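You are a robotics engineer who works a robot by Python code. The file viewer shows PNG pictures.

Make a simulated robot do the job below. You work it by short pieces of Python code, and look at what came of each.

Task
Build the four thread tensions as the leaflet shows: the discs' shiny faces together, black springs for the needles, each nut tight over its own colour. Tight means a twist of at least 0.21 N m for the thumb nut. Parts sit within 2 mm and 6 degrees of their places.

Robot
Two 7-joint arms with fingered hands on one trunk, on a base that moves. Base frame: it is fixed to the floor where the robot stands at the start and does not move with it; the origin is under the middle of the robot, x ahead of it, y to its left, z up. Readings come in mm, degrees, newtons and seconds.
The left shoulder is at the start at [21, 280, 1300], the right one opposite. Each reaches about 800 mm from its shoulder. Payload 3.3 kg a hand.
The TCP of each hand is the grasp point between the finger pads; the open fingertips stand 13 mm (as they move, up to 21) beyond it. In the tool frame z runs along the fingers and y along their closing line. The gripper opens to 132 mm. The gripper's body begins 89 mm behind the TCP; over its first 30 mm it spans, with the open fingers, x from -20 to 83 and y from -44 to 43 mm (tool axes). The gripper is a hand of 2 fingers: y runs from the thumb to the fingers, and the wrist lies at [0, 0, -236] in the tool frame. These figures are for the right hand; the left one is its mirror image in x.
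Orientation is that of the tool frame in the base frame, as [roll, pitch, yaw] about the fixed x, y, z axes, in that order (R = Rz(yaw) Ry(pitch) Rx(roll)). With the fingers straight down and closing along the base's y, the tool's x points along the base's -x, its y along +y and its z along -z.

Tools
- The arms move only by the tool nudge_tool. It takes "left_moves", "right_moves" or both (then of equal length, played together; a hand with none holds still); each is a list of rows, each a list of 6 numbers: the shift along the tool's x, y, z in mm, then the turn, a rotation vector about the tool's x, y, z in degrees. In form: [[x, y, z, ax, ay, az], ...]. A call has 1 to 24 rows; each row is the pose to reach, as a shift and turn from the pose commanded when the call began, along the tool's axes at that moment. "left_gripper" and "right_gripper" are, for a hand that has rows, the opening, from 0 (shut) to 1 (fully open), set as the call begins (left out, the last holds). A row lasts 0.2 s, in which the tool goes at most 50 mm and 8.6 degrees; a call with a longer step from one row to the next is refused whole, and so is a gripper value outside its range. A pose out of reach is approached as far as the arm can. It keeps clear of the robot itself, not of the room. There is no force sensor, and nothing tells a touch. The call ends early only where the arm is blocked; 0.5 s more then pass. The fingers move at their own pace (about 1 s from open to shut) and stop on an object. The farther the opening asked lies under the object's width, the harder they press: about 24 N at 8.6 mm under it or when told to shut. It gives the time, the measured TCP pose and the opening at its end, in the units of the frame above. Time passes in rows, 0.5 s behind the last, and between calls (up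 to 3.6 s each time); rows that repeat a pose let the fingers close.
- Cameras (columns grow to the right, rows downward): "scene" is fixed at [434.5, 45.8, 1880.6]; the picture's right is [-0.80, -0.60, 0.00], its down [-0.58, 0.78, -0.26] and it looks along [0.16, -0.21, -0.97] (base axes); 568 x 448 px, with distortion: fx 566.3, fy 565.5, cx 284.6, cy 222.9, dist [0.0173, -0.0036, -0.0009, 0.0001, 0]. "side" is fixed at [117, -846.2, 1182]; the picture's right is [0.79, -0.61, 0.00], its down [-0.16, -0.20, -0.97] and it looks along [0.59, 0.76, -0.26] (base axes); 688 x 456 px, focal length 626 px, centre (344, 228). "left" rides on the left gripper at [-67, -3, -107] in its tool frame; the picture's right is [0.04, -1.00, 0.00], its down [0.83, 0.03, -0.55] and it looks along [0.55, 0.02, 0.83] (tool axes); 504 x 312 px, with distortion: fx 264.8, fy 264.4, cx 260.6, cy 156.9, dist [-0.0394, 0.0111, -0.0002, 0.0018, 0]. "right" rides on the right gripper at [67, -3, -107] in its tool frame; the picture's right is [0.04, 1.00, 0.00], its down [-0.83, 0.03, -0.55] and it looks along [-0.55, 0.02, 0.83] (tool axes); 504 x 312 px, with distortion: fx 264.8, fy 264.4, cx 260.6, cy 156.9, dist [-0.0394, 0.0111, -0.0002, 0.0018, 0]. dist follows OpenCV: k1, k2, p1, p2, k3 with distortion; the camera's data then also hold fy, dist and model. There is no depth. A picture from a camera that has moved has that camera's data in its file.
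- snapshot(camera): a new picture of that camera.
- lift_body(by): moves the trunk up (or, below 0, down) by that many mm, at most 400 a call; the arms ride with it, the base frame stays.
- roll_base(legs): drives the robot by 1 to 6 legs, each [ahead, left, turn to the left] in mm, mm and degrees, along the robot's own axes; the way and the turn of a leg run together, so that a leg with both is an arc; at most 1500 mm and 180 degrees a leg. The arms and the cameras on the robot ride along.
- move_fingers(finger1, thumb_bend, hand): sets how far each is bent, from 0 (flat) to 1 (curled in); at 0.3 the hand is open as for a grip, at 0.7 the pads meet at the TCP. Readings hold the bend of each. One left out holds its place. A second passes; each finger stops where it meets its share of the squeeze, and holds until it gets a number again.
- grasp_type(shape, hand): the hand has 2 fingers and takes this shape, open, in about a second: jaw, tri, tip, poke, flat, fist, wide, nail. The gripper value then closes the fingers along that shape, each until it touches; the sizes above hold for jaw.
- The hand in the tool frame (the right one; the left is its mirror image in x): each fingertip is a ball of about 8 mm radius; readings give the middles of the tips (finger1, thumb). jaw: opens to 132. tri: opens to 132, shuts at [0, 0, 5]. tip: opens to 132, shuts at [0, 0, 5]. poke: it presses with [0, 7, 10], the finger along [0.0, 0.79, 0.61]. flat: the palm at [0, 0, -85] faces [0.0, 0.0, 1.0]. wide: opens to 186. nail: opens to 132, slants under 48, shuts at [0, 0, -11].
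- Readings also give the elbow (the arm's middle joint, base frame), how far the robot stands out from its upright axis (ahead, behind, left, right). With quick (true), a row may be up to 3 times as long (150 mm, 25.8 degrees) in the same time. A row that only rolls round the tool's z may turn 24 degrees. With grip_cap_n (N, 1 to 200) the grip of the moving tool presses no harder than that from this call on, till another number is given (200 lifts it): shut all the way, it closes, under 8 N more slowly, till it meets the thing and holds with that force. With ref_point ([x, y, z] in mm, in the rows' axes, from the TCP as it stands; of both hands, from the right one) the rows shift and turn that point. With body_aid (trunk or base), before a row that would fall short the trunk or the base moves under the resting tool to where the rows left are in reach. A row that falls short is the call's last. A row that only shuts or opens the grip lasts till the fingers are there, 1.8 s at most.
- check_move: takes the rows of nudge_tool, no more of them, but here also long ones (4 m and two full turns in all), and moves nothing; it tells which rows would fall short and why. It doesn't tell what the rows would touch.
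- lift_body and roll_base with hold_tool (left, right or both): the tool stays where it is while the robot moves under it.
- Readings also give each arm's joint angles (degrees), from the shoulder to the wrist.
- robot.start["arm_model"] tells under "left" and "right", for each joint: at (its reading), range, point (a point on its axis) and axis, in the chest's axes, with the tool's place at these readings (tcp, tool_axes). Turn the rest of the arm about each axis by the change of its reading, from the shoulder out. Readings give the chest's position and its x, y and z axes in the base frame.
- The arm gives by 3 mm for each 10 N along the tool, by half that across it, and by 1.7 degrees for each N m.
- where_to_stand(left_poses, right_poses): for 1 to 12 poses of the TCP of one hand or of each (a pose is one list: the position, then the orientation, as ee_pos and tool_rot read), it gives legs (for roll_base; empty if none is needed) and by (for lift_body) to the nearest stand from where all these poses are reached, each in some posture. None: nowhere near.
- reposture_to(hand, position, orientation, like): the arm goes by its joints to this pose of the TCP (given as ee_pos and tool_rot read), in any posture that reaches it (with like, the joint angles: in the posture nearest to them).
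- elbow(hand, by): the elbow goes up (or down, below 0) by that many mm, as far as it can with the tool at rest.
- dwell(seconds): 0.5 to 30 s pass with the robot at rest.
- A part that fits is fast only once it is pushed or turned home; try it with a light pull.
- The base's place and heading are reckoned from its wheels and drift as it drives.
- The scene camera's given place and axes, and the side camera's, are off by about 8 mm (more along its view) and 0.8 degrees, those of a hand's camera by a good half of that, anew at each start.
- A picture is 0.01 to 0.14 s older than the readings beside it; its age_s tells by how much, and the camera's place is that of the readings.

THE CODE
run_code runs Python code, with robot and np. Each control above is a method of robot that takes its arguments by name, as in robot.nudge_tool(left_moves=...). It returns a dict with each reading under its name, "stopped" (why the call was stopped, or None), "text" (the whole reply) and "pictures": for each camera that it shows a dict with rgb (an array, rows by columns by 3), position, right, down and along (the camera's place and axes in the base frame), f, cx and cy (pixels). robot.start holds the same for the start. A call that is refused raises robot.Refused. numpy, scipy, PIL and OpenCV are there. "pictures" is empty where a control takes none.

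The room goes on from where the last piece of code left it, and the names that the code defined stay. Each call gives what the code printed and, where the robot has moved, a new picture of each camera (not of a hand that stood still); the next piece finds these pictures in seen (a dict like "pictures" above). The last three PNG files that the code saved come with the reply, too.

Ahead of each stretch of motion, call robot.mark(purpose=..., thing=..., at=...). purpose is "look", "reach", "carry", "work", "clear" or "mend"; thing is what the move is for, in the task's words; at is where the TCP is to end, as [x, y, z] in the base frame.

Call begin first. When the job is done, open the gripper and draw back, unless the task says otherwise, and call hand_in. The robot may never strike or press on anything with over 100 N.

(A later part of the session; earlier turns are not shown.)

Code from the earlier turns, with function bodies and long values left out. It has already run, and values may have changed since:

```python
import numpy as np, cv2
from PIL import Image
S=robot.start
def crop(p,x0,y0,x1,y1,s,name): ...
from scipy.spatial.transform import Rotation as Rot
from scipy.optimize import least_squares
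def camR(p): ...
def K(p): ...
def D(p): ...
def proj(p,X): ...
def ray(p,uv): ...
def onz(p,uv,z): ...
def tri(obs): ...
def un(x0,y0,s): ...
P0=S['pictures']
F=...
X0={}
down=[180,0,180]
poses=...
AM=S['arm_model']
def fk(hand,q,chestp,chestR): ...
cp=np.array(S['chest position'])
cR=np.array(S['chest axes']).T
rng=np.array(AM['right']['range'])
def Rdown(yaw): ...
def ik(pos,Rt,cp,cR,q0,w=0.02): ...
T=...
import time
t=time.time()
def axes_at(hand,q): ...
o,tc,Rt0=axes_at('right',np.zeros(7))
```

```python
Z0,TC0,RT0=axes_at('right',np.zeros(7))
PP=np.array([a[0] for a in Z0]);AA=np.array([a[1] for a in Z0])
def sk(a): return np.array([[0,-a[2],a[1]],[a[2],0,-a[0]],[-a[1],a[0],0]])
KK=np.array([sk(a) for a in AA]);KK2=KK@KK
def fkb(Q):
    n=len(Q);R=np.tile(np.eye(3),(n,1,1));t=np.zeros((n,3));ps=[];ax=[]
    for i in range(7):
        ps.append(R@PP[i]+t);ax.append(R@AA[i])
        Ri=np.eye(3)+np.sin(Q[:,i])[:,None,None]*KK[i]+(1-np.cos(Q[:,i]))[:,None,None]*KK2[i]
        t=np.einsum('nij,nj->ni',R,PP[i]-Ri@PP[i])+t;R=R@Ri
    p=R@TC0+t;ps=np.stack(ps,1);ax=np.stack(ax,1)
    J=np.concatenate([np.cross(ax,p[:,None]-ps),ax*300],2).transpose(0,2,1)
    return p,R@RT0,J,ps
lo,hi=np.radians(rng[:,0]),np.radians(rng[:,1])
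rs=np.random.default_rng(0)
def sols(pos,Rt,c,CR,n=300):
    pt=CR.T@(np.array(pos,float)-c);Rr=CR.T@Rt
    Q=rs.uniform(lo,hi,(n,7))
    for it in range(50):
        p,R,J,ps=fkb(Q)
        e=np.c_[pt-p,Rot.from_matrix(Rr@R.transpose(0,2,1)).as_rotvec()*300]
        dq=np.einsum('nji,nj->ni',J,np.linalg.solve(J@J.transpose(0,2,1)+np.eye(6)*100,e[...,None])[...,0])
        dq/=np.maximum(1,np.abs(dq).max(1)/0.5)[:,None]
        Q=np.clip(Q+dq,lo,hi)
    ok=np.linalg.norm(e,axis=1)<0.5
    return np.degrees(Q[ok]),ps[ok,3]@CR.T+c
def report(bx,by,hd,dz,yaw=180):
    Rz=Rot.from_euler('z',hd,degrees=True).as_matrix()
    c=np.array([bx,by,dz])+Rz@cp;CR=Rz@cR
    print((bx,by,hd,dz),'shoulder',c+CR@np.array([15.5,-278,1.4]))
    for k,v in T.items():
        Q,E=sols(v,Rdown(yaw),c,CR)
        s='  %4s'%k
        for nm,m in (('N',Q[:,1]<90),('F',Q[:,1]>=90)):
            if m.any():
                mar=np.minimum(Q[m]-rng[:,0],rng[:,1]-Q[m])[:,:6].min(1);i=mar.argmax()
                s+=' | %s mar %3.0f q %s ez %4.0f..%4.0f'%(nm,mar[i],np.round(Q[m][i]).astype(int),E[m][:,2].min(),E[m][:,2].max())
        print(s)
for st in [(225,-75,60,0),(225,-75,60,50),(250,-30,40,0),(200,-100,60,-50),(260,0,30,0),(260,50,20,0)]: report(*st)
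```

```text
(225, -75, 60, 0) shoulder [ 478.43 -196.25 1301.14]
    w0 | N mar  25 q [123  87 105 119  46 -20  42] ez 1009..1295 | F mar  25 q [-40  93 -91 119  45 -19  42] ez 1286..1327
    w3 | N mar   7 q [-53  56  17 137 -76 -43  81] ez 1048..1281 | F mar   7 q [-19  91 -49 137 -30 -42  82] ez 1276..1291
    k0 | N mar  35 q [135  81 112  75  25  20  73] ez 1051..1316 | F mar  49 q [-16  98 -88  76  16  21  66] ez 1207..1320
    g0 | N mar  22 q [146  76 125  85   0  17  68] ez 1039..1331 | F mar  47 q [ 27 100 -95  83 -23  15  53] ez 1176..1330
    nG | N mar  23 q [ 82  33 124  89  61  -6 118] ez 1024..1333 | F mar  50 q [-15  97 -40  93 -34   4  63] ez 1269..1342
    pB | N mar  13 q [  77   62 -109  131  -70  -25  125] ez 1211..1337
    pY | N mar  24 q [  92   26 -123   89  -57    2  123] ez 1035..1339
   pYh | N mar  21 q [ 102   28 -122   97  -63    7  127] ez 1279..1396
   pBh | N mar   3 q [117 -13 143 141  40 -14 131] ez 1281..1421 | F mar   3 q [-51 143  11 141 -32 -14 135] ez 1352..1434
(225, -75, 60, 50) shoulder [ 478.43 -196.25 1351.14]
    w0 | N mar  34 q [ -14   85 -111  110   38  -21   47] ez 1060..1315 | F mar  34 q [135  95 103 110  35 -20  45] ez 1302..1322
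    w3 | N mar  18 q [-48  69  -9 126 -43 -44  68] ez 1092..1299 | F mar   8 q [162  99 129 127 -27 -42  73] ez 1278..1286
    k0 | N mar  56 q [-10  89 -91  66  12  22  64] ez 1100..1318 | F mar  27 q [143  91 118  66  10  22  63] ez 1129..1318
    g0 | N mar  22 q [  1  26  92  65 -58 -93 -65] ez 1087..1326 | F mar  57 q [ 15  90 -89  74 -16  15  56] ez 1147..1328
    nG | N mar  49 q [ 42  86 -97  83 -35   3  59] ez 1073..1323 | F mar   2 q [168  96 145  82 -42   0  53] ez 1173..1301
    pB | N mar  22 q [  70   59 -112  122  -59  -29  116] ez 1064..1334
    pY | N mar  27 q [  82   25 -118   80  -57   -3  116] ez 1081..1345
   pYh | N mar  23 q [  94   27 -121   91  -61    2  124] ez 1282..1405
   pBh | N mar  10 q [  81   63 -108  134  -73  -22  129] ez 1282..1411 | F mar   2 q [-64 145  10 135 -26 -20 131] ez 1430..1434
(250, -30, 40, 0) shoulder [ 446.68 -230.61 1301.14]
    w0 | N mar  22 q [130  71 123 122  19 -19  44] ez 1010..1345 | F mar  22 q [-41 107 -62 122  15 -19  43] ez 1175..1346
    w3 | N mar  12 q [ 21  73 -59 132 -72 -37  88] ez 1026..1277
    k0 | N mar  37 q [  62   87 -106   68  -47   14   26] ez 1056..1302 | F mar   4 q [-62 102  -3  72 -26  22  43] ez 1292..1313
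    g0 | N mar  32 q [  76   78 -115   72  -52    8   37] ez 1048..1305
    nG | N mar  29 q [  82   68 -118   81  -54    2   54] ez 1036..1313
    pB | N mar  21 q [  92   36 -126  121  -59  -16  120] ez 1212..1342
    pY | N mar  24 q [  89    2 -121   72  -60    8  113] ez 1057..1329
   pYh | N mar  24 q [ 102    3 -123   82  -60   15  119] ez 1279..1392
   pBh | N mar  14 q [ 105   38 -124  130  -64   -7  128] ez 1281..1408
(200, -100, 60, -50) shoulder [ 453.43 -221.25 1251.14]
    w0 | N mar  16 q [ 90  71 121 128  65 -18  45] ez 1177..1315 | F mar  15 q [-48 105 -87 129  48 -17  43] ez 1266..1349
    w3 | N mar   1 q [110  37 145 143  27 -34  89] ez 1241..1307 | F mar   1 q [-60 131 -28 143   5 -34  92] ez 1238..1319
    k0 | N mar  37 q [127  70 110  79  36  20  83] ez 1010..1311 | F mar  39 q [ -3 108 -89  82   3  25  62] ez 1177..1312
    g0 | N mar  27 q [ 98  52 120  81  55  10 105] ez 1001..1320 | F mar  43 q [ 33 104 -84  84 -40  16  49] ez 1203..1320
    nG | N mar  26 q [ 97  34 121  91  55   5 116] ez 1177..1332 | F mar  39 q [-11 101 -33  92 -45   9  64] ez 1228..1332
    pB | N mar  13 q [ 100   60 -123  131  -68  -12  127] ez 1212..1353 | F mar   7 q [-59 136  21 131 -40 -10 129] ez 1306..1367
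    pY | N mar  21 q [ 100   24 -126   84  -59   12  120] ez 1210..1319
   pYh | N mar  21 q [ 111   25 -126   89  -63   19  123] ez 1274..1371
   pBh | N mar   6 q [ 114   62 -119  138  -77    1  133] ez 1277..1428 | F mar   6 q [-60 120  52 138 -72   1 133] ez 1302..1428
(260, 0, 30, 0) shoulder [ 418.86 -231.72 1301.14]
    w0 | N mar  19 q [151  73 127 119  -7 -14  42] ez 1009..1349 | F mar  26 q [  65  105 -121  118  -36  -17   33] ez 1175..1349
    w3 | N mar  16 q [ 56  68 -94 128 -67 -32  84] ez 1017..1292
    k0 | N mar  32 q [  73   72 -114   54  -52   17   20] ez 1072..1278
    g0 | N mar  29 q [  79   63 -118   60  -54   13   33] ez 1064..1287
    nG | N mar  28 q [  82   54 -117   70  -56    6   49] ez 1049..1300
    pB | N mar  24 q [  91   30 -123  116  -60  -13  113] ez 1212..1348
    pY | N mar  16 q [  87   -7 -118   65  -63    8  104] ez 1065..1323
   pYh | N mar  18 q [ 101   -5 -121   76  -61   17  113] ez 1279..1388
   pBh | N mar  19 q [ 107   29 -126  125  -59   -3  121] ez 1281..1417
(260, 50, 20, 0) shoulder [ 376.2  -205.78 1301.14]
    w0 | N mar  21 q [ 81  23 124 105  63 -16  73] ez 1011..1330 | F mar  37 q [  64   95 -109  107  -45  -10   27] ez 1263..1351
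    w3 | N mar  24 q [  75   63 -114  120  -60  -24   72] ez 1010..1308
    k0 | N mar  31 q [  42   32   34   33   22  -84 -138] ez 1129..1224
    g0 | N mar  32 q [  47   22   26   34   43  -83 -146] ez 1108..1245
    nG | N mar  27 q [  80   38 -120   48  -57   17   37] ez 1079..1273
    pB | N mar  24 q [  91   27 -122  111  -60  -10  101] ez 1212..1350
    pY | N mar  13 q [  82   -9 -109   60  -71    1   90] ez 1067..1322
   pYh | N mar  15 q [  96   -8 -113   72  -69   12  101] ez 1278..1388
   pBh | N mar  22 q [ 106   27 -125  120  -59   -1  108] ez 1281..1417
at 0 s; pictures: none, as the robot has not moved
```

```python
def near(pos,Rt,c,CR,q0):
    pt=CR.T@(np.array(pos,float)-c);Rr=CR.T@Rt
    Q=np.radians(np.array([q0],float))
    for it in range(200):
        p,R,J,ps=fkb(Q)
        e=np.c_[pt-p,Rot.from_matrix(Rr@R.transpose(0,2,1)).as_rotvec()*300]
        Jp=J[0].T@np.linalg.inv(J[0]@J[0].T+np.eye(6)*10)
        dq=Jp@e[0]+(np.eye(7)-Jp@J[0])@(np.radians(q0)-Q[0])*0.1
        dq/=max(1,np.abs(dq).max()/0.2)
        Q=np.clip(Q+dq,lo,hi)
    return np.degrees(Q[0]),np.linalg.norm(e),ps[0,3]@CR.T+c
bx,by,hd=255,5,30
Rz=Rot.from_euler('z',hd,degrees=True).as_matrix();c=np.array([bx,by,0])+Rz@cp;CR=Rz@cR
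T2=dict(T);T2.update(w3h=(610,-214,900),w3hh=(615,-170,950),w0h=(593,-411,900),w1hh=(600,-330,950),st=(640,-290,980),st2=(650,-270,960))
for k,v in T2.items():
    q,e,E=near(v,Rdown(180 if k[:2]!='st' else 210),c,CR,[85,55,-118,100,-58,0,70]);print(k,np.round(q),round(e,1),np.round(E))
q1,e,E=near((645,-280,970),Rdown(210),c,CR,[85,55,-118,100,-58,0,70])
rel=Rz.T@(np.array([645,-280,970])-[bx,by,0]);print(rel,q1)
q0=np.array(S['right_joint angles'])
for s in np.linspace(0,1,11):
    p,R,pts=fk('right',q0+(q1-q0)*s,cp,cR);print(np.round(p),R[:,2],np.round(pts[3]))
```

```text
w0 [  72.  106. -125.  117.  -39.  -16.   31.] 0.0 [ 503. -505. 1304.]
w3 [  78.   66. -124.  127.  -55.  -30.   83.] 0.0 [ 658. -382. 1257.]
k0 [  83.   69. -136.   55.  -43.   25.   28.] 0.0 [ 649. -397. 1266.]
g0 [  85.   61. -131.   59.  -47.   19.   37.] 0.0 [ 673. -358. 1267.]
nG [  85.   53. -125.   69.  -52.   10.   50.] 0.0 [ 689. -321. 1267.]
pB [  85.   34. -114.  115.  -67.  -15.  109.] 0.0 [ 704. -220. 1267.]
pY [  84.   -4. -111.   63.  -69.    3.   99.] 0.0 [ 637.  -43. 1258.]
pYh [  93.   -2. -107.   72.  -74.    8.  104.] 0.0 [ 648.  -51. 1306.]
pBh [  97.   35. -112.  124.  -72.   -5.  117.] 0.0 [ 706. -227. 1320.]
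w3h [  89.   70. -121.  137.  -67.  -24.   93.] 0.0 [ 653. -394. 1283.]
w3hh [ 100.   60. -118.  142.  -74.  -13.  110.] 0.0 [ 679. -349. 1315.]
w0h [  75.  115. -111.  125.  -56.  -13.   34.] 0.0 [ 464. -514. 1319.]
w1hh [  86.  106. -102.  141.  -79.  -12.   64.] 0.0 [ 511. -503. 1300.]
st [  96.   94. -100.  139.  -84.   -3.   45.] 27.7 [ 567. -476. 1297.]
st2 [  97.   88. -108.  136.  -82.   -8.   47.] 0.0 [ 593. -458. 1297.]
[ 195.25 -441.82  970.  ] [  97.37   90.86 -104.53  137.63  -84.     -5.64   46.54]
[ 377. -371. 1151.] [ 0. -0. -1.] [ 170. -433. 1501.]
[ 351. -455. 1169.] [ 0.07 -0.08 -0.99] [ 118. -461. 1510.]
[ 310. -517. 1170.] [ 0.1  -0.12 -0.99] [  69. -486. 1503.]
[ 265. -553. 1151.] [ 0.1  -0.11 -0.99] [  26. -509. 1483.]
[ 226. -565. 1117.] [ 0.1  -0.08 -0.99] [  -7. -529. 1452.]
[ 200. -556. 1078.] [ 0.08 -0.02 -1.  ] [ -27. -545. 1416.]
[ 186. -532. 1039.] [ 0.06  0.04 -1.  ] [ -32. -557. 1378.]
[ 182. -501. 1008.] [ 0.04  0.09 -1.  ] [ -25. -566. 1344.]
[ 185. -471.  986.] [ 0.02  0.1  -0.99] [  -7. -571. 1317.]
[ 191. -448.  974.] [ 0.01  0.08 -1.  ] [  18. -573. 1301.]
[ 199. -438.  970.] [ 0.01  0.01 -1.  ] [  45. -572. 1297.]
at 0 s; pictures: none, as the robot has not moved
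```

```python
LOG=[]
def rec(r,tag):
    LOG.append((tag,r));return r
rec(S,'start')
def show(r):
    print('t',r['time_s'],'stop',r['stopped'],'pos',r['right_ee_pos'],'rot',r['right_tool_rot'],'w',r['right_width'],'tips',r['right_fingertips'],'q',r['right_joint angles'],'chest',r['chest position'])
robot.mark(purpose='reach',thing='stand at the table, for the washers',at=[757,-128,1146])
r=rec(robot.roll_base(legs=[[236,-58,30]]),'roll')
print(r['text'])
```

```text
time_s: 2.5
left_ee_pos: [545.8, 174.7, 1126.9]
left_tool_rot: [179.9, 0.1, -150.2]
left_width: 132.1
left_shape: jaw
left_bend: [0.3, 0.3]
left_fingertips: [[0.2, 73.2, 5.9], [-0.9, -75.0, 5.2]]
left_joint angles: [126.8, -12.2, -107.5, 82.0, -69.2, 38.5, -84.1]
left_elbow: [367.2, 297.1, 1456.5]
right_ee_pos: [759.0, -128.3, 1147.2]
right_tool_rot: [180.0, -0.1, -150.2]
right_width: 132.0
right_shape: jaw
right_bend: [0.3, 0.3]
right_fingertips: [[0.2, 73.6, 4.5], [0.0, -74.0, 5.9]]
right_joint angles: [-30.3, 145.6, 27.8, 104.2, -59.5, 39.2, 54.3]
right_elbow: [604.0, -284.5, 1500.2]
trunk travel left (down, up): [-581.0, 180.0]
robot x, y, heading: [242.9, 7.5, 29.8]
stands out: [437.0, 287.0, 340.0, 511.0]
chest position: [250.0, 7.0, 1298.5]
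chest axes: [[0.8675, 0.4974, -0.0096], [-0.4974, 0.8675, 0.0019], [0.0093, 0.0031, 1.0]]
at 3 s; pictures: scene, right, left, side
```

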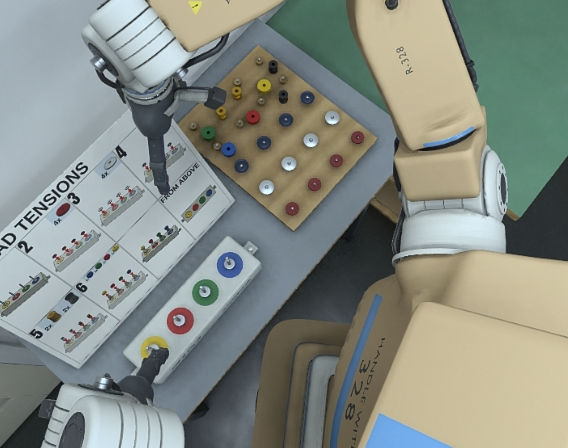

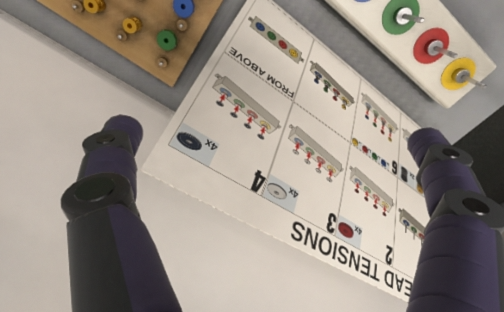

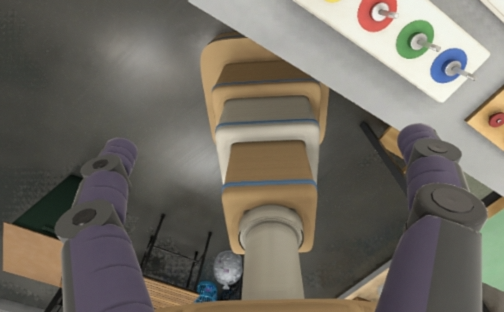

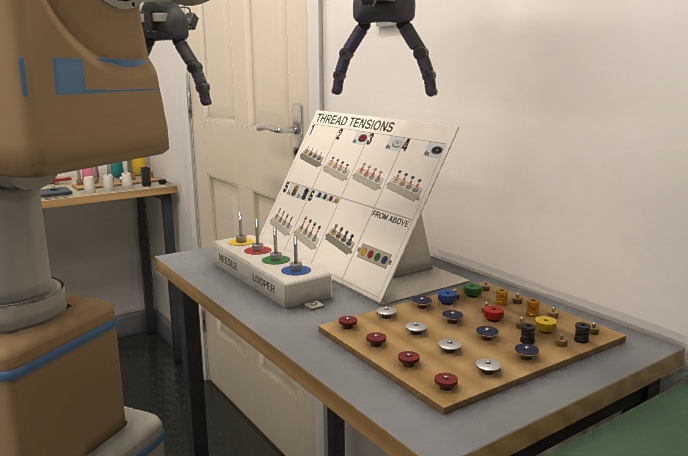

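```python
def avg(cam,n=6):
    ps=[robot.snapshot(camera=cam)['pictures'][cam] for i in range(n)]
    p=dict(ps[-1]);p['f32']=np.mean([q['rgb'].astype(np.float32) for q in ps],0);p['rgb']=np.clip(p['f32']+.5,0,255).astype(np.uint8)
    return p
t=time.time();rr=robot.snapshot(camera='right');print(rr.keys(),rr['text'],time.time()-t)
pr=r['pictures']['right']
Image.fromarray(pr['rgb'][0:280,150:440]).resize((290*5,280*5),Image.LANCZOS).rotate(180).save('a.png')
crop(pr,360,0,504,110,8,'b.png')
print(np.abs(rr['pictures']['right']['rgb'].astype(float)-pr['rgb']).mean(), rr['pictures']['right']['position'],pr['position'])
```

```text
dict_keys(['stopped', 'text', 'taken', 'pictures']) taken 0.8348445892333984
Traceback (most recent call last):
  File "code10", line 7, in <module>
    pr=r['pictures']['right']
       ~~~~~~~~~~~~~^^^^^^^^^
KeyError: 'right'
at 3 s; pictures: none, as the robot has not moved
```

```python
pr=seen['right'];r['pictures']=dict(seen)
Image.fromarray(pr['rgb'][0:280,150:440]).resize((290*5,280*5),Image.LANCZOS).rotate(180).save('a.png')
crop(pr,360,0,504,110,8,'b.png')
print(np.abs(rr['pictures']['right']['rgb'].astype(float)-pr['rgb']).mean(), rr['pictures']['right']['position'],pr['position'])
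print({k:v for k,v in pr.items() if k!='rgb'})
```

```text
3.390987484737485 [ 702.3 -163.3 1254.5] [ 702.3 -163.3 1254.5]
{'position': array([ 702.3, -163.3, 1254.5]), 'right': array([-0.53,  0.85,  0.  ]), 'down': array([0.71, 0.44, 0.55]), 'along': array([ 0.47,  0.29, -0.83]), 'f': 264.8, 'cx': 260.6, 'cy': 156.9, 'fy': 264.4, 'dist': array([-0.04,  0.01, -0.  ,  0.  ,  0.  ]), 'model': 'radial', 'age_s': 0.053}
at 3 s; pictures: a.png, b.png
```

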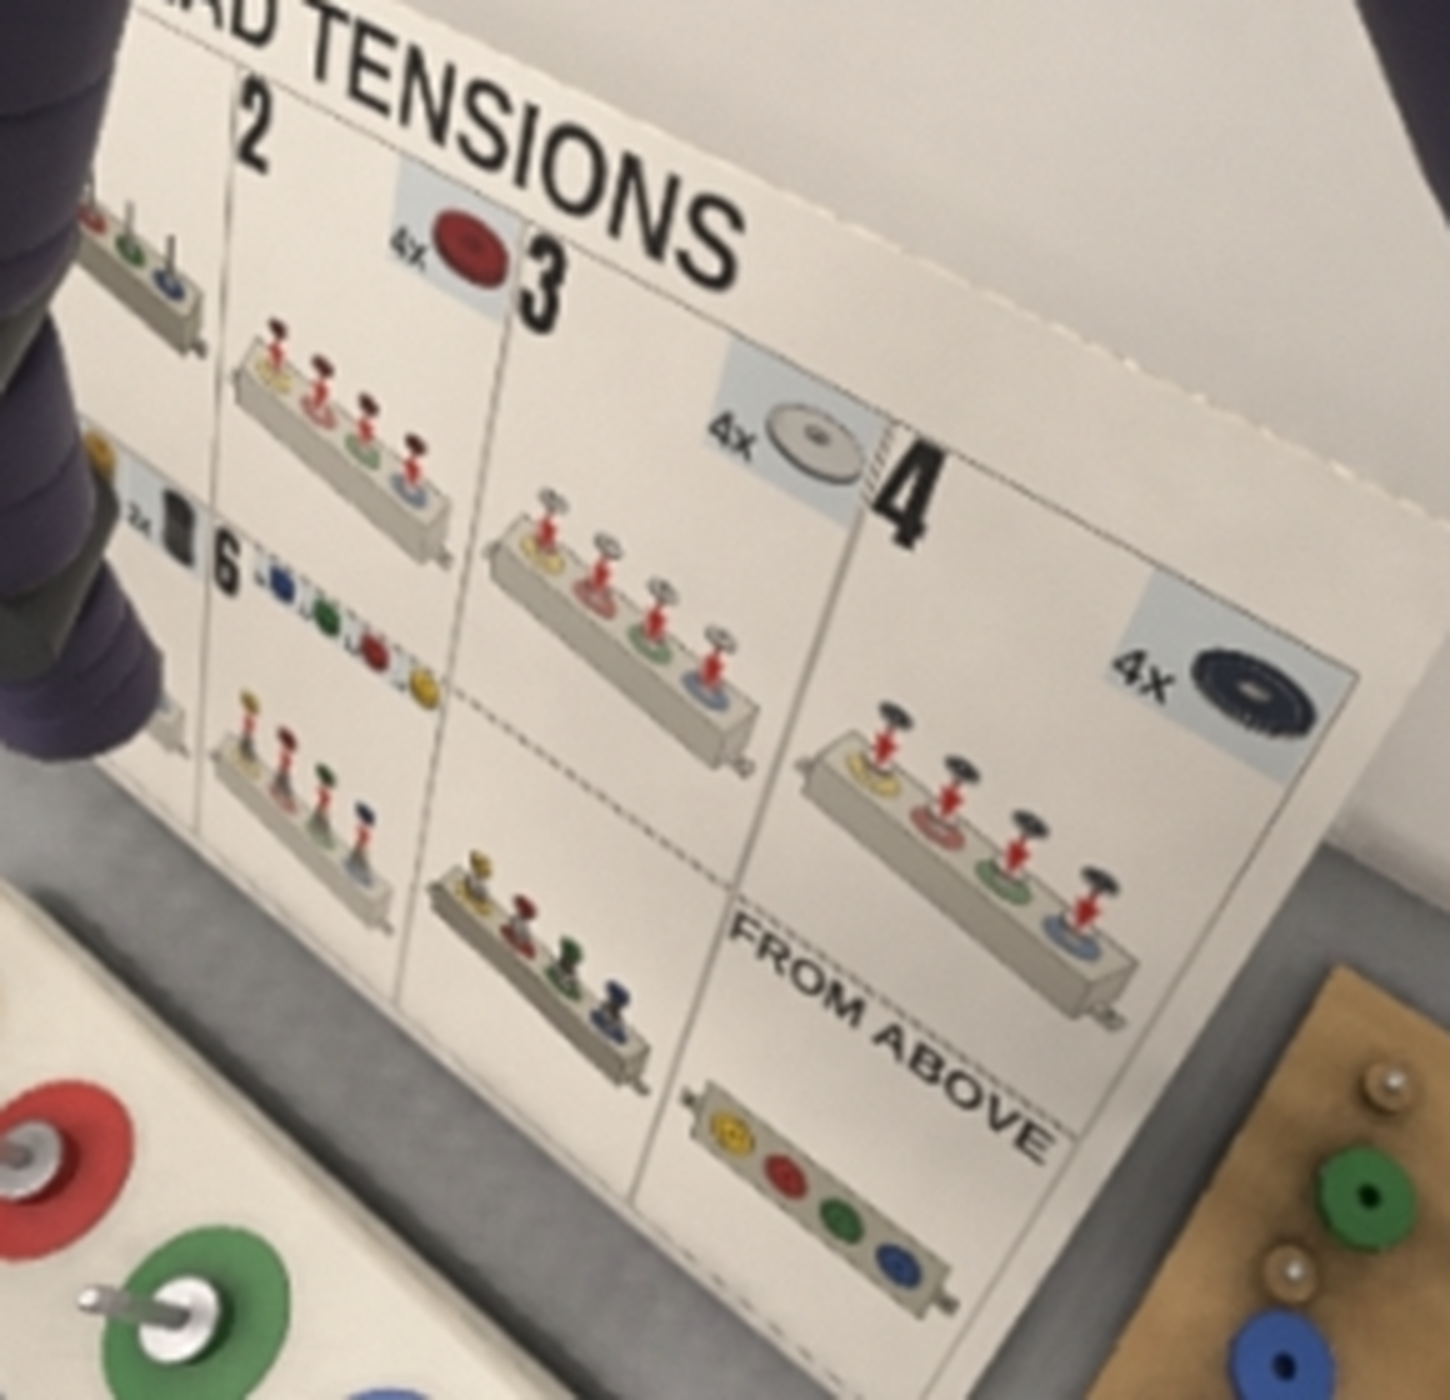

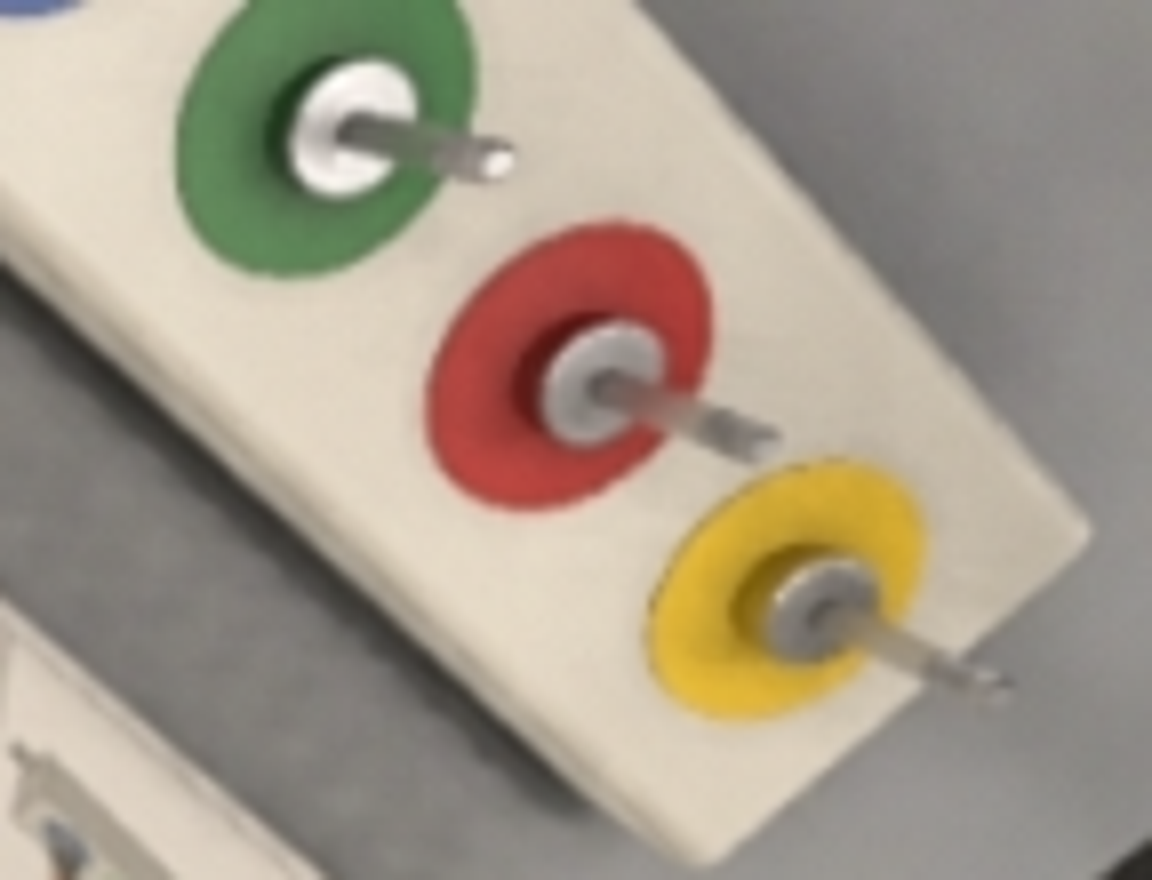

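```python
r['pictures']['right']=avg('right',4)
cur=r
def chest(r): return np.array(r['chest position']),np.array(r['chest axes']).T
c,CR=chest(cur)
q1,e,E=near((600,-390,925),Rdown(200),c,CR,[85,70,-118,100,-58,0,70]);print(q1,e,E)
q0=np.array(cur['right_joint angles'])
for s in np.linspace(0,1,11):
    p,R,pts=fk('right',q0+(q1-q0)*s,c,CR);print(np.round(p),R[:,2],np.round(pts[3]))
for k,v in T2.items():
    q,e,E=near(v,Rdown(180),c,CR,[85,55,-118,100,-58,0,70]);print(k,np.round(q),round(e,1),np.round(E))
```

```text
[  79.73  113.16 -104.31  127.75  -68.1   -11.07   21.74] 0.008685041304983062 [ 462.93 -512.28 1308.75]
[ 754. -129. 1149.] [ 0.  0. -1.] [ 606. -286. 1500.]
[ 781. -209. 1166.] [ 0.12 -0.05 -0.99] [ 578. -324. 1511.]
[ 787. -287. 1175.] [ 0.19 -0.1  -0.98] [ 549. -361. 1513.]
[ 776. -356. 1169.] [ 0.22 -0.14 -0.97] [ 521. -396. 1505.]
[ 752. -410. 1149.] [ 0.21 -0.16 -0.96] [ 496. -429. 1488.]
[ 723. -446. 1116.] [ 0.19 -0.16 -0.97] [ 475. -456. 1464.]
[ 692. -462. 1075.] [ 0.15 -0.13 -0.98] [ 460. -479. 1435.]
[ 663. -460. 1031.] [ 0.11 -0.1  -0.99] [ 452. -496. 1402.]
[ 638. -444.  989.] [ 0.07 -0.06 -1.  ] [ 449. -506. 1369.]
[ 617. -419.  953.] [ 0.03 -0.02 -1.  ] [ 453. -512. 1337.]
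[ 600. -390.  925.] [-0.  0. -1.] [ 463. -512. 1309.]
w0 [  73.  105. -123.  115.  -42.  -15.   32.] 0.0 [ 495. -503. 1300.]
w3 [  80.   66. -123.  126.  -55.  -27.   82.] 0.0 [ 645. -383. 1258.]
k0 [  83.   66. -139.   50.  -41.   29.   29.] 0.0 [ 645. -384. 1261.]
g0 [  85.   58. -134.   54.  -46.   23.   38.] 0.0 [ 667. -345. 1262.]
nG [  85.   51. -126.   64.  -51.   13.   49.] 0.0 [ 680. -311. 1264.]
pB [  86.   34. -114.  113.  -67.  -14.  107.] 0.0 [ 693. -224. 1268.]
pY [  84.   -4. -112.   60.  -68.    5.   97.] 0.0 [ 625.  -42. 1258.]
pYh [  93.   -2. -108.   69.  -74.    9.  102.] 0.0 [ 636.  -51. 1306.]
pBh [  97.   36. -111.  122.  -72.   -4.  114.] 0.0 [ 694. -232. 1319.]
w3h [  90.   70. -120.  135.  -67.  -21.   91.] 0.0 [ 639. -396. 1284.]
w3hh [ 100.   61. -117.  140.  -74.  -11.  106.] 0.0 [ 665. -354. 1314.]
w0h [  76.  114. -110.  123.  -58.  -12.   34.] 0.0 [ 459. -513. 1313.]
w1hh [  87.  105. -102.  139.  -80.  -11.   63.] 0.0 [ 505. -500. 1296.]
st [  97.   93. -100.  136.  -84.   -3.   73.] 30.2 [ 560. -473. 1296.]
st2 [  98.   87. -108.  133.  -82.   -7.   75.] 0.0 [ 584. -455. 1296.]
at 3 s; pictures: none, as the robot has not moved
```

```python
robot.mark(purpose='reach',thing='first red washer',at=[600,-390,925])
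r=rec(robot.reposture_to(hand='right',position=[600,-390,925],orientation=[180,0,200],like=list(q1)),'rep')
show(r);cur=r
r['pictures']={'right':avg('right',4),'side':avg('side',4),'scene':avg('scene',2)}
crop(r['pictures']['right'],0,0,504,312,3,'a.png')
```

```text
t 6.6 stop None pos [600.0, -390.3, 925.3] rot [179.8, -0.2, -160.3] w 132.0 tips [[0.2, 73.6, 4.5], [0.0, -74.0, 5.9]] q [74.3, 113.1, -101.6, 128.4, -65.1, -11.0, 22.4] chest [249.1, 5.3, 1300.9]
at 7 s; pictures: scene, right, side, a.png
```

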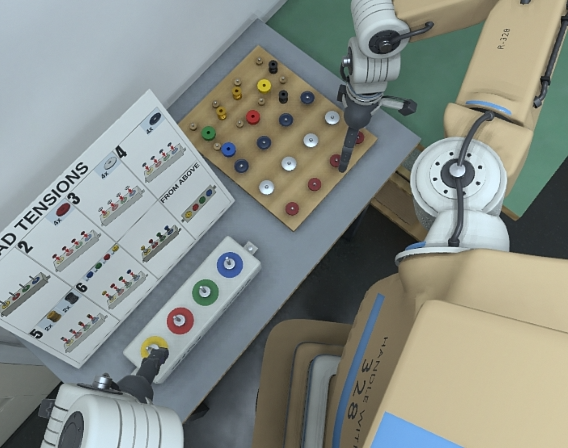

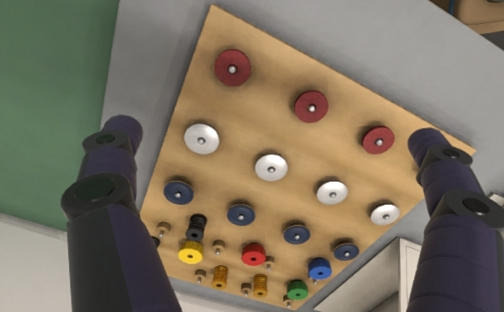

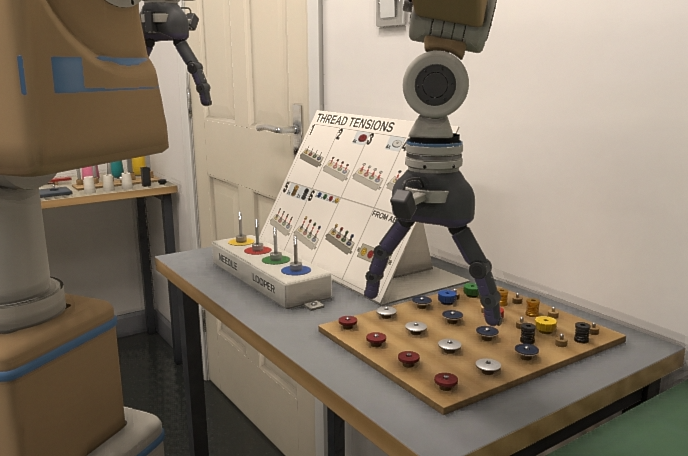

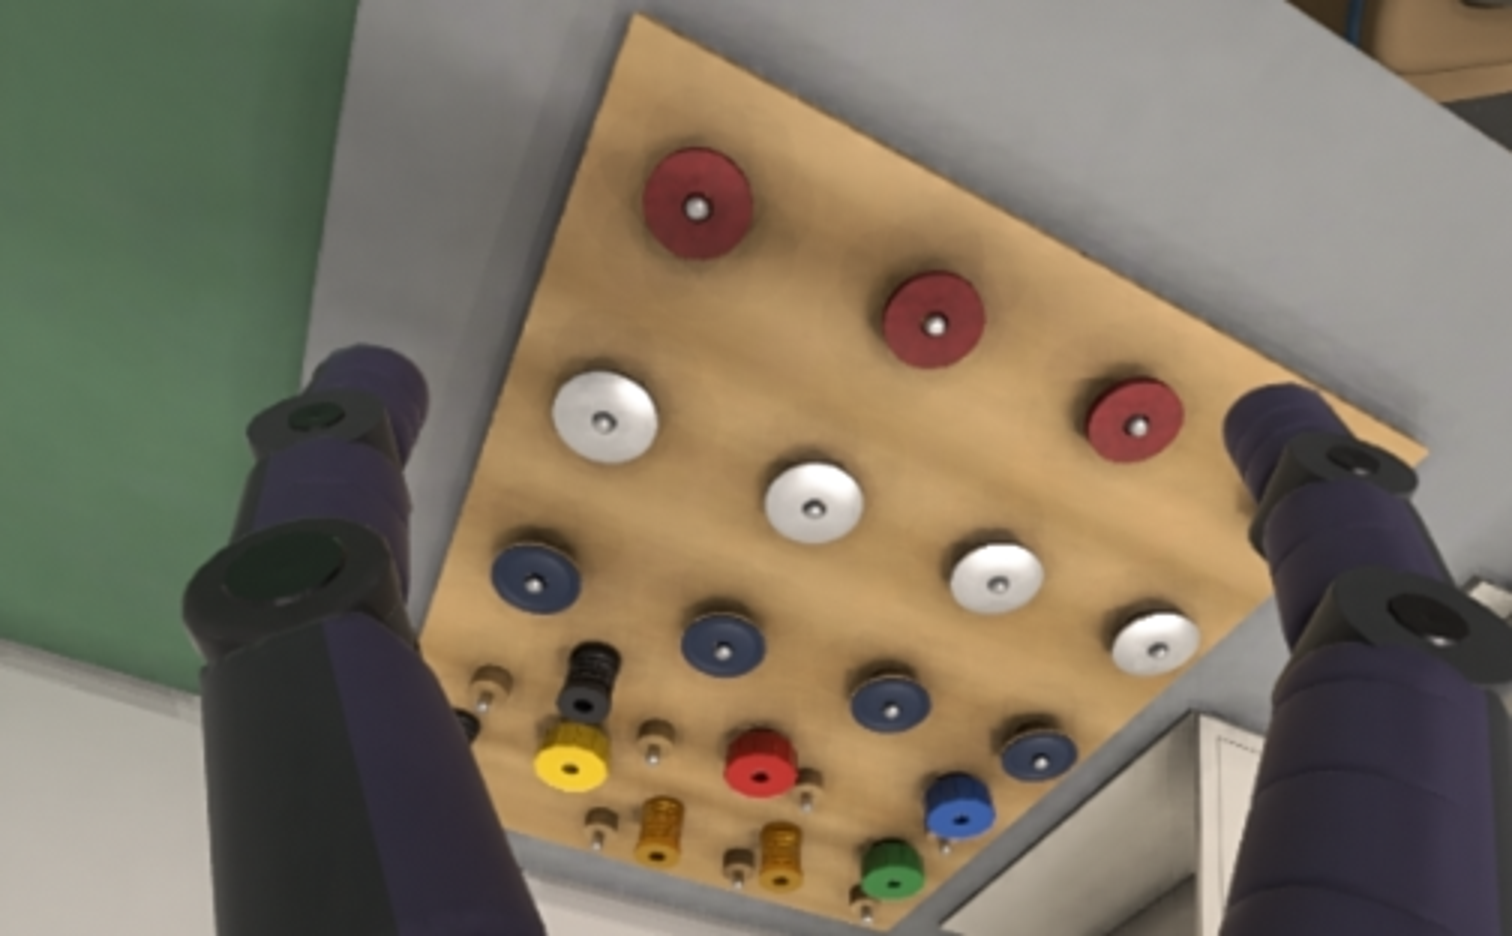

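```python
u3=un(0,0,3)
p=r['pictures']['right']
M2={'w0':(697,208),'w1':(936,325),'w2':(1138,425),'s0':(604,422),'s1':(815,509),'s2':(999,584),'s3':(1158,650),'d0':(535,584),'d1':(723,651),'d2':(891,710),'d3':(1041,762),'nY':(571,768),'nR':(760,777),'nB':(961,820),'nG':(893,884),'k1':(583,705),'g0':(657,856),'g1':(781,881)}
for k,v in M2.items(): print(k,onz(p,[u3(*v)],X0[k][2])[0]-X0[k], tri([(p,u3(*v)),(P0['right'],F[k][2])])[0]-X0[k])
def toolR(r,h='right'): return Rot.from_euler('xyz',r[h+'_tool_rot'],degrees=True).as_matrix()
Rt=toolR(r);print('cam in tool',Rt.T@(p['position']-r['right_ee_pos']),camR(p)@Rt)
for tag,x in LOG:
    q=x['pictures']['right'];Rt=toolR(x);print(tag,Rt.T@(q['position']-x['right_ee_pos']),np.degrees(Rot.from_matrix(camR(q)@Rt).as_rotvec()))
for tp in r['right_fingertips']: print(proj(p,np.array(r['right_ee_pos'])+toolR(r)@tp)*3+1)
```

```text
w0 [-0.32 -3.67  0.  ] [ 0.89 -2.64 -3.32]
w1 [-0.68 -1.79  0.  ] [-0.46 -1.54 -0.59]
w2 [-0.96 -0.73  0.  ] [-1.63 -1.92  1.39]
s0 [ 0.3  -3.35  0.  ] [  8.14  -3.01 -12.  ]
s1 [ 0.22 -2.22  0.  ] [ 2.87 -0.98 -4.65]
s2 [ 0.24 -1.11  0.  ] [-0.53 -1.57 -0.07]
s3 [ 0.58 -0.52  0.  ] [-0.51 -1.33  0.05]
d0 [ 1.12 -2.9   0.  ] [ 25.83  -4.45 -26.68]
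d1 [ 1.23 -2.53  0.  ] [ 5.   -1.24 -5.11]
d2 [ 1.32 -1.9   0.  ] [ 1.77 -1.16 -1.85]
d3 [ 1.7 -0.1  0. ] [-1.55 -2.29  1.39]
nY [ 0.21 -2.94  0.  ] [ 0.83 -1.99 -1.58]
nR [ 1.92 -2.16  0.  ] [ 1.16 -1.5  -1.46]
nB [ 1.46 -0.96  0.  ] [-0.25 -1.43 -0.12]
nG [ 1.76 -1.56  0.  ] [-0.27 -1.95  0.04]
k1 [ 1.28 -2.98  0.  ] [ 2.93 -2.08 -2.94]
g0 [ 1.18 -2.31  0.  ] [-3.33 -2.43  1.58]
g1 [ 1.13 -1.69  0.  ] [-1.71 -2.11  0.63]
cam in tool [  67.4    -2.29 -107.87] [[ 0.04  1.    0.  ]
 [-0.83  0.03 -0.55]
 [-0.55  0.02  0.83]]
start [  68.19   -2.   -106.78] [ 26.71  25.62 -84.91]
roll [  66.78   -2.19 -107.18] [ 26.67  25.59 -85.02]
rep [  67.4    -2.29 -107.87] [ 26.59  25.7  -84.96]
[[1219.49  450.38]]
[[338.28 416.42]]
at 7 s; pictures: none, as the robot has not moved
```

```python
cmd={'p':np.array([600,-390,925.]),'yaw':200.}
def rows_for(pts):
    R0=Rdown(cmd['yaw']);out=[]
    for q in pts:
        out.append([float(v) for v in np.r_[R0.T@(np.array(q[:3],float)-cmd['p']),0,0,-(q[3]-cmd['yaw'])]])
    return out
def line(a,b,n,ease=True):
    a=np.array(a,float);b=np.array(b,float)
    s=np.arange(1,n+1)/n
    if ease: s=0.5*s+0.5*(0.5-0.5*np.cos(np.pi*s))
    return [a+(b-a)*x for x in s]
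def here(): return np.r_[cmd['p'],cmd['yaw']]
def go(pts,tag,width=None,navg=3,**kw):
    global cur
    rows=rows_for(pts)
    if width is not None: kw['right_gripper']=float(np.clip(width/132,0,1))
    r=robot.nudge_tool(right_moves=rows,**kw)
    cmd['p']=np.array(pts[-1][:3],float);cmd['yaw']=float(pts[-1][3])
    r['cmd']=here()
    if navg>1: r['pictures']['right']=avg('right',navg)
    rec(r,tag);cur=r
    print(tag,'t',r['time_s'],'stop',r['stopped'],'cmd',here(),'err',np.array(r['right_ee_pos'])-cmd['p'],'rot',r['right_tool_rot'],'w',r['right_width'],'tips',r['right_fingertips'],'q',np.round(r['right_joint angles']).astype(int),'cz',r['chest position'][2])
    if r['stopped']: print(r['text'])
    return r
pts=line(here(),[593,-413.5,872,180],7)
L=[[float(v) for v in x] for x in line(np.zeros(6),[20,250,0,0,0,0],7)]
print(robot.check_move(right_moves=rows_for(pts),left_moves=L)['text'])
```

```text
every row is in reach
left fingertips at the last pose, as now bent (base frame): [[367.0, 447.0, 1123.0], [441.0, 318.0, 1123.0]]
right fingertips at the last pose, as now bent (base frame): [[593.0, -340.0, 867.0], [593.0, -488.0, 867.0]]
at 7 s; pictures: scene, side
```

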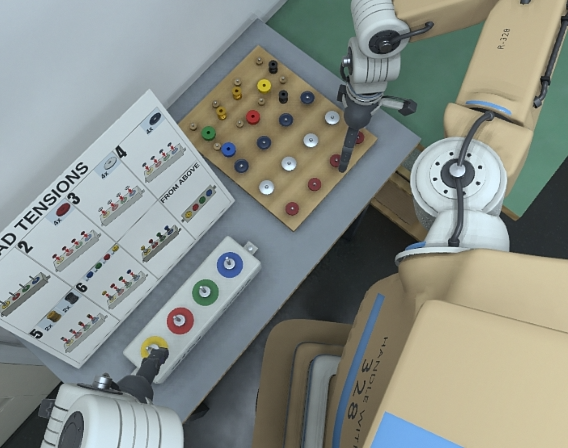

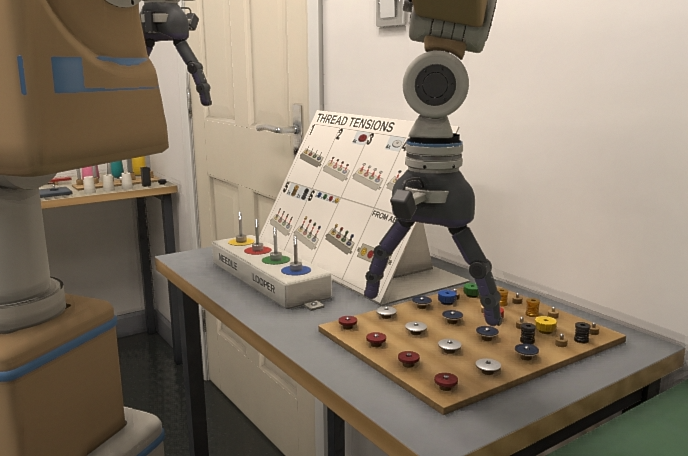

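```python
robot.mark(purpose='reach',thing='first red washer',at=[593,-413.5,872])
r=go(pts,'hov_w0',width=42,left_moves=L)
r['pictures']['side']=avg('side',4)
crop(r['pictures']['right'],0,0,504,312,3,'a.png')
crop(r['pictures']['side'],390,260,520,410,7,'b.png')
print(r['text'])
```

```text
hov_w0 t 9.1 stop None cmd [ 593.  -413.5  872.   180. ] err [-0.2 -0.2  0.4] rot [179.9, 0.1, -179.9] w 41.6 tips [[-0.2, 29.3, 5.4], [0.2, -28.9, 4.4]] q [  73  111 -116  119  -49  -14   32] cz 1300.0
time_s: 9.1
left_ee_pos: [404.8, 383.1, 1127.0]
left_tool_rot: [179.9, 0.0, -150.2]
left_width: 132.1
left_shape: jaw
left_bend: [0.3, 0.3]
left_fingertips: [[0.2, 73.2, 5.9], [-0.9, -75.0, 5.2]]
left_joint angles: [135.0, 34.1, -117.8, 122.0, -70.2, 30.1, -95.9]
left_elbow: [219.7, 481.4, 1470.6]
right_ee_pos: [592.8, -413.7, 872.4]
right_tool_rot: [179.9, 0.1, -179.9]
right_width: 41.6
right_shape: jaw
right_bend: [0.57, 0.57]
right_fingertips: [[-0.2, 29.3, 5.4], [0.2, -28.9, 4.4]]
right_joint angles: [73.4, 110.6, -116.3, 119.0, -49.0, -13.5, 31.5]
right_elbow: [473.4, -510.4, 1312.3]
left joints allow a turn about the tool's z of: [80.0, -270.0]
right joints allow a turn about the tool's z of: [140.0, -200.0]
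trunk travel left (down, up): [-581.0, 180.0]
robot x, y, heading: [242.5, 7.3, 29.8]
stands out: [418.0, 287.0, 491.0, 622.0]
chest position: [247.9, 7.3, 1300.0]
chest axes: [[0.8678, 0.4969, -0.0084], [-0.4969, 0.8678, 0.0013], [0.0079, 0.0031, 1.0]]
at 9 s; pictures: scene, right, left, side, a.png, b.png
```

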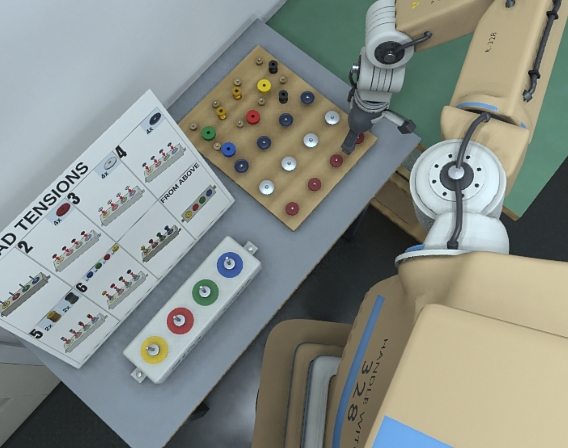

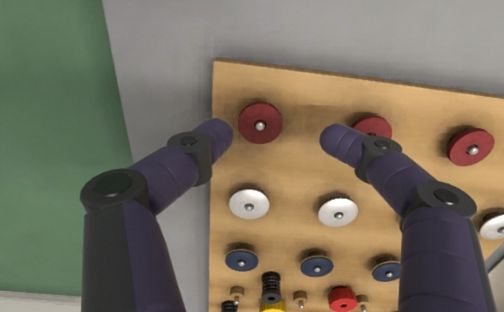

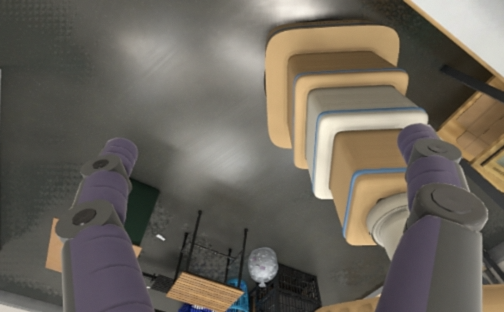

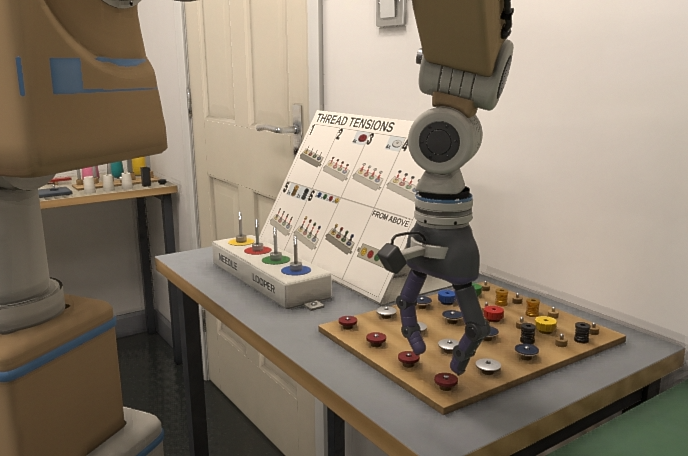

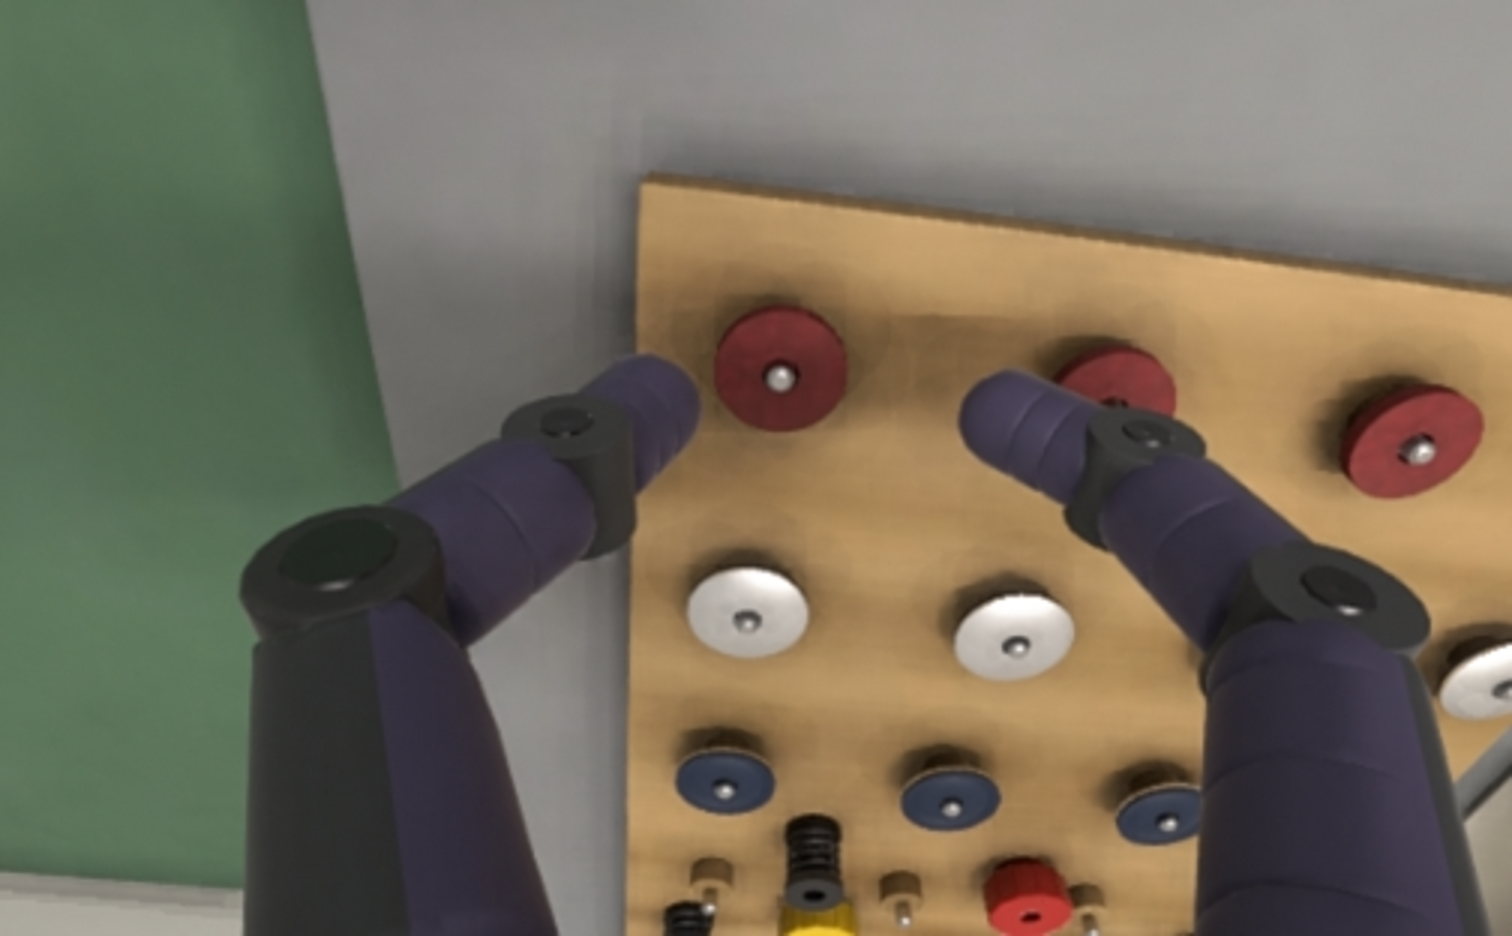

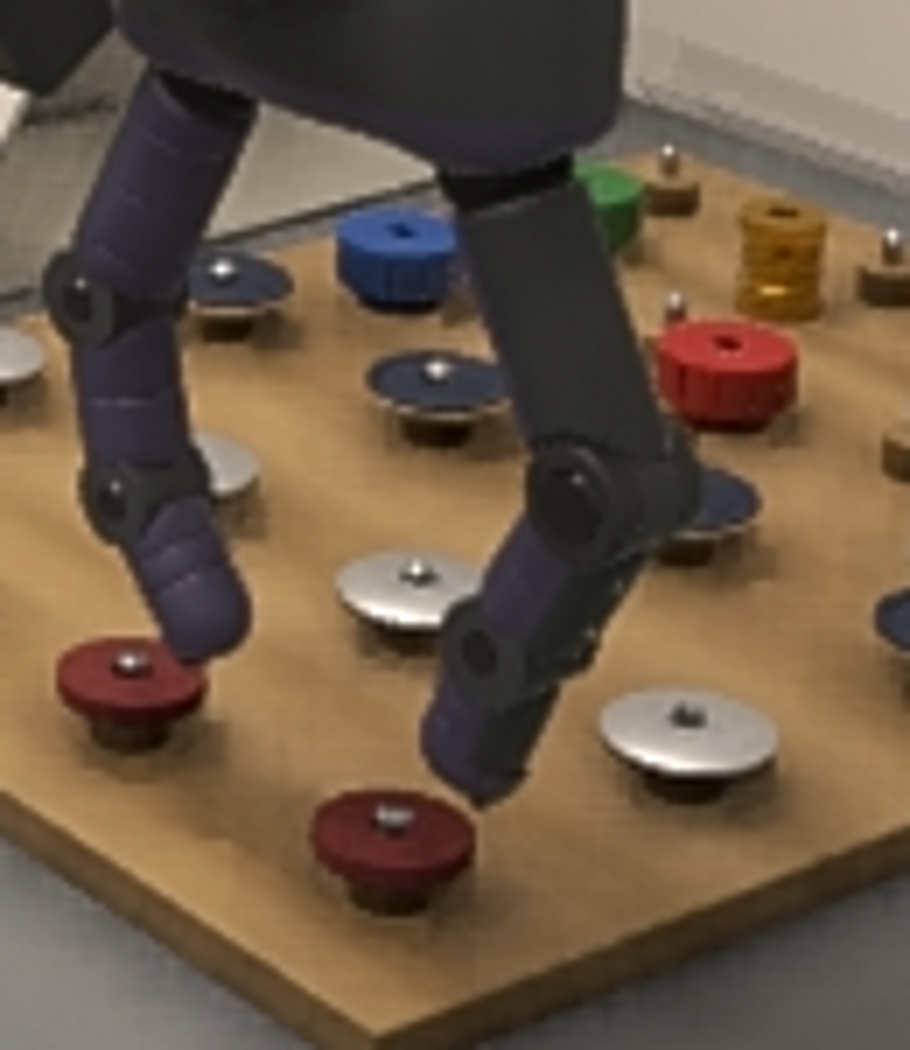

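```python
crop(r['pictures']['right'],190,90,390,240,7,'a.png')
crop(LOG[2][1]['pictures']['right'],80,100,180,170,7,'b.png')
crop(LOG[2][1]['pictures']['right'],390,110,490,180,7,'c.png')
```

```text
at 9 s; pictures: a.png, b.png, c.png
```

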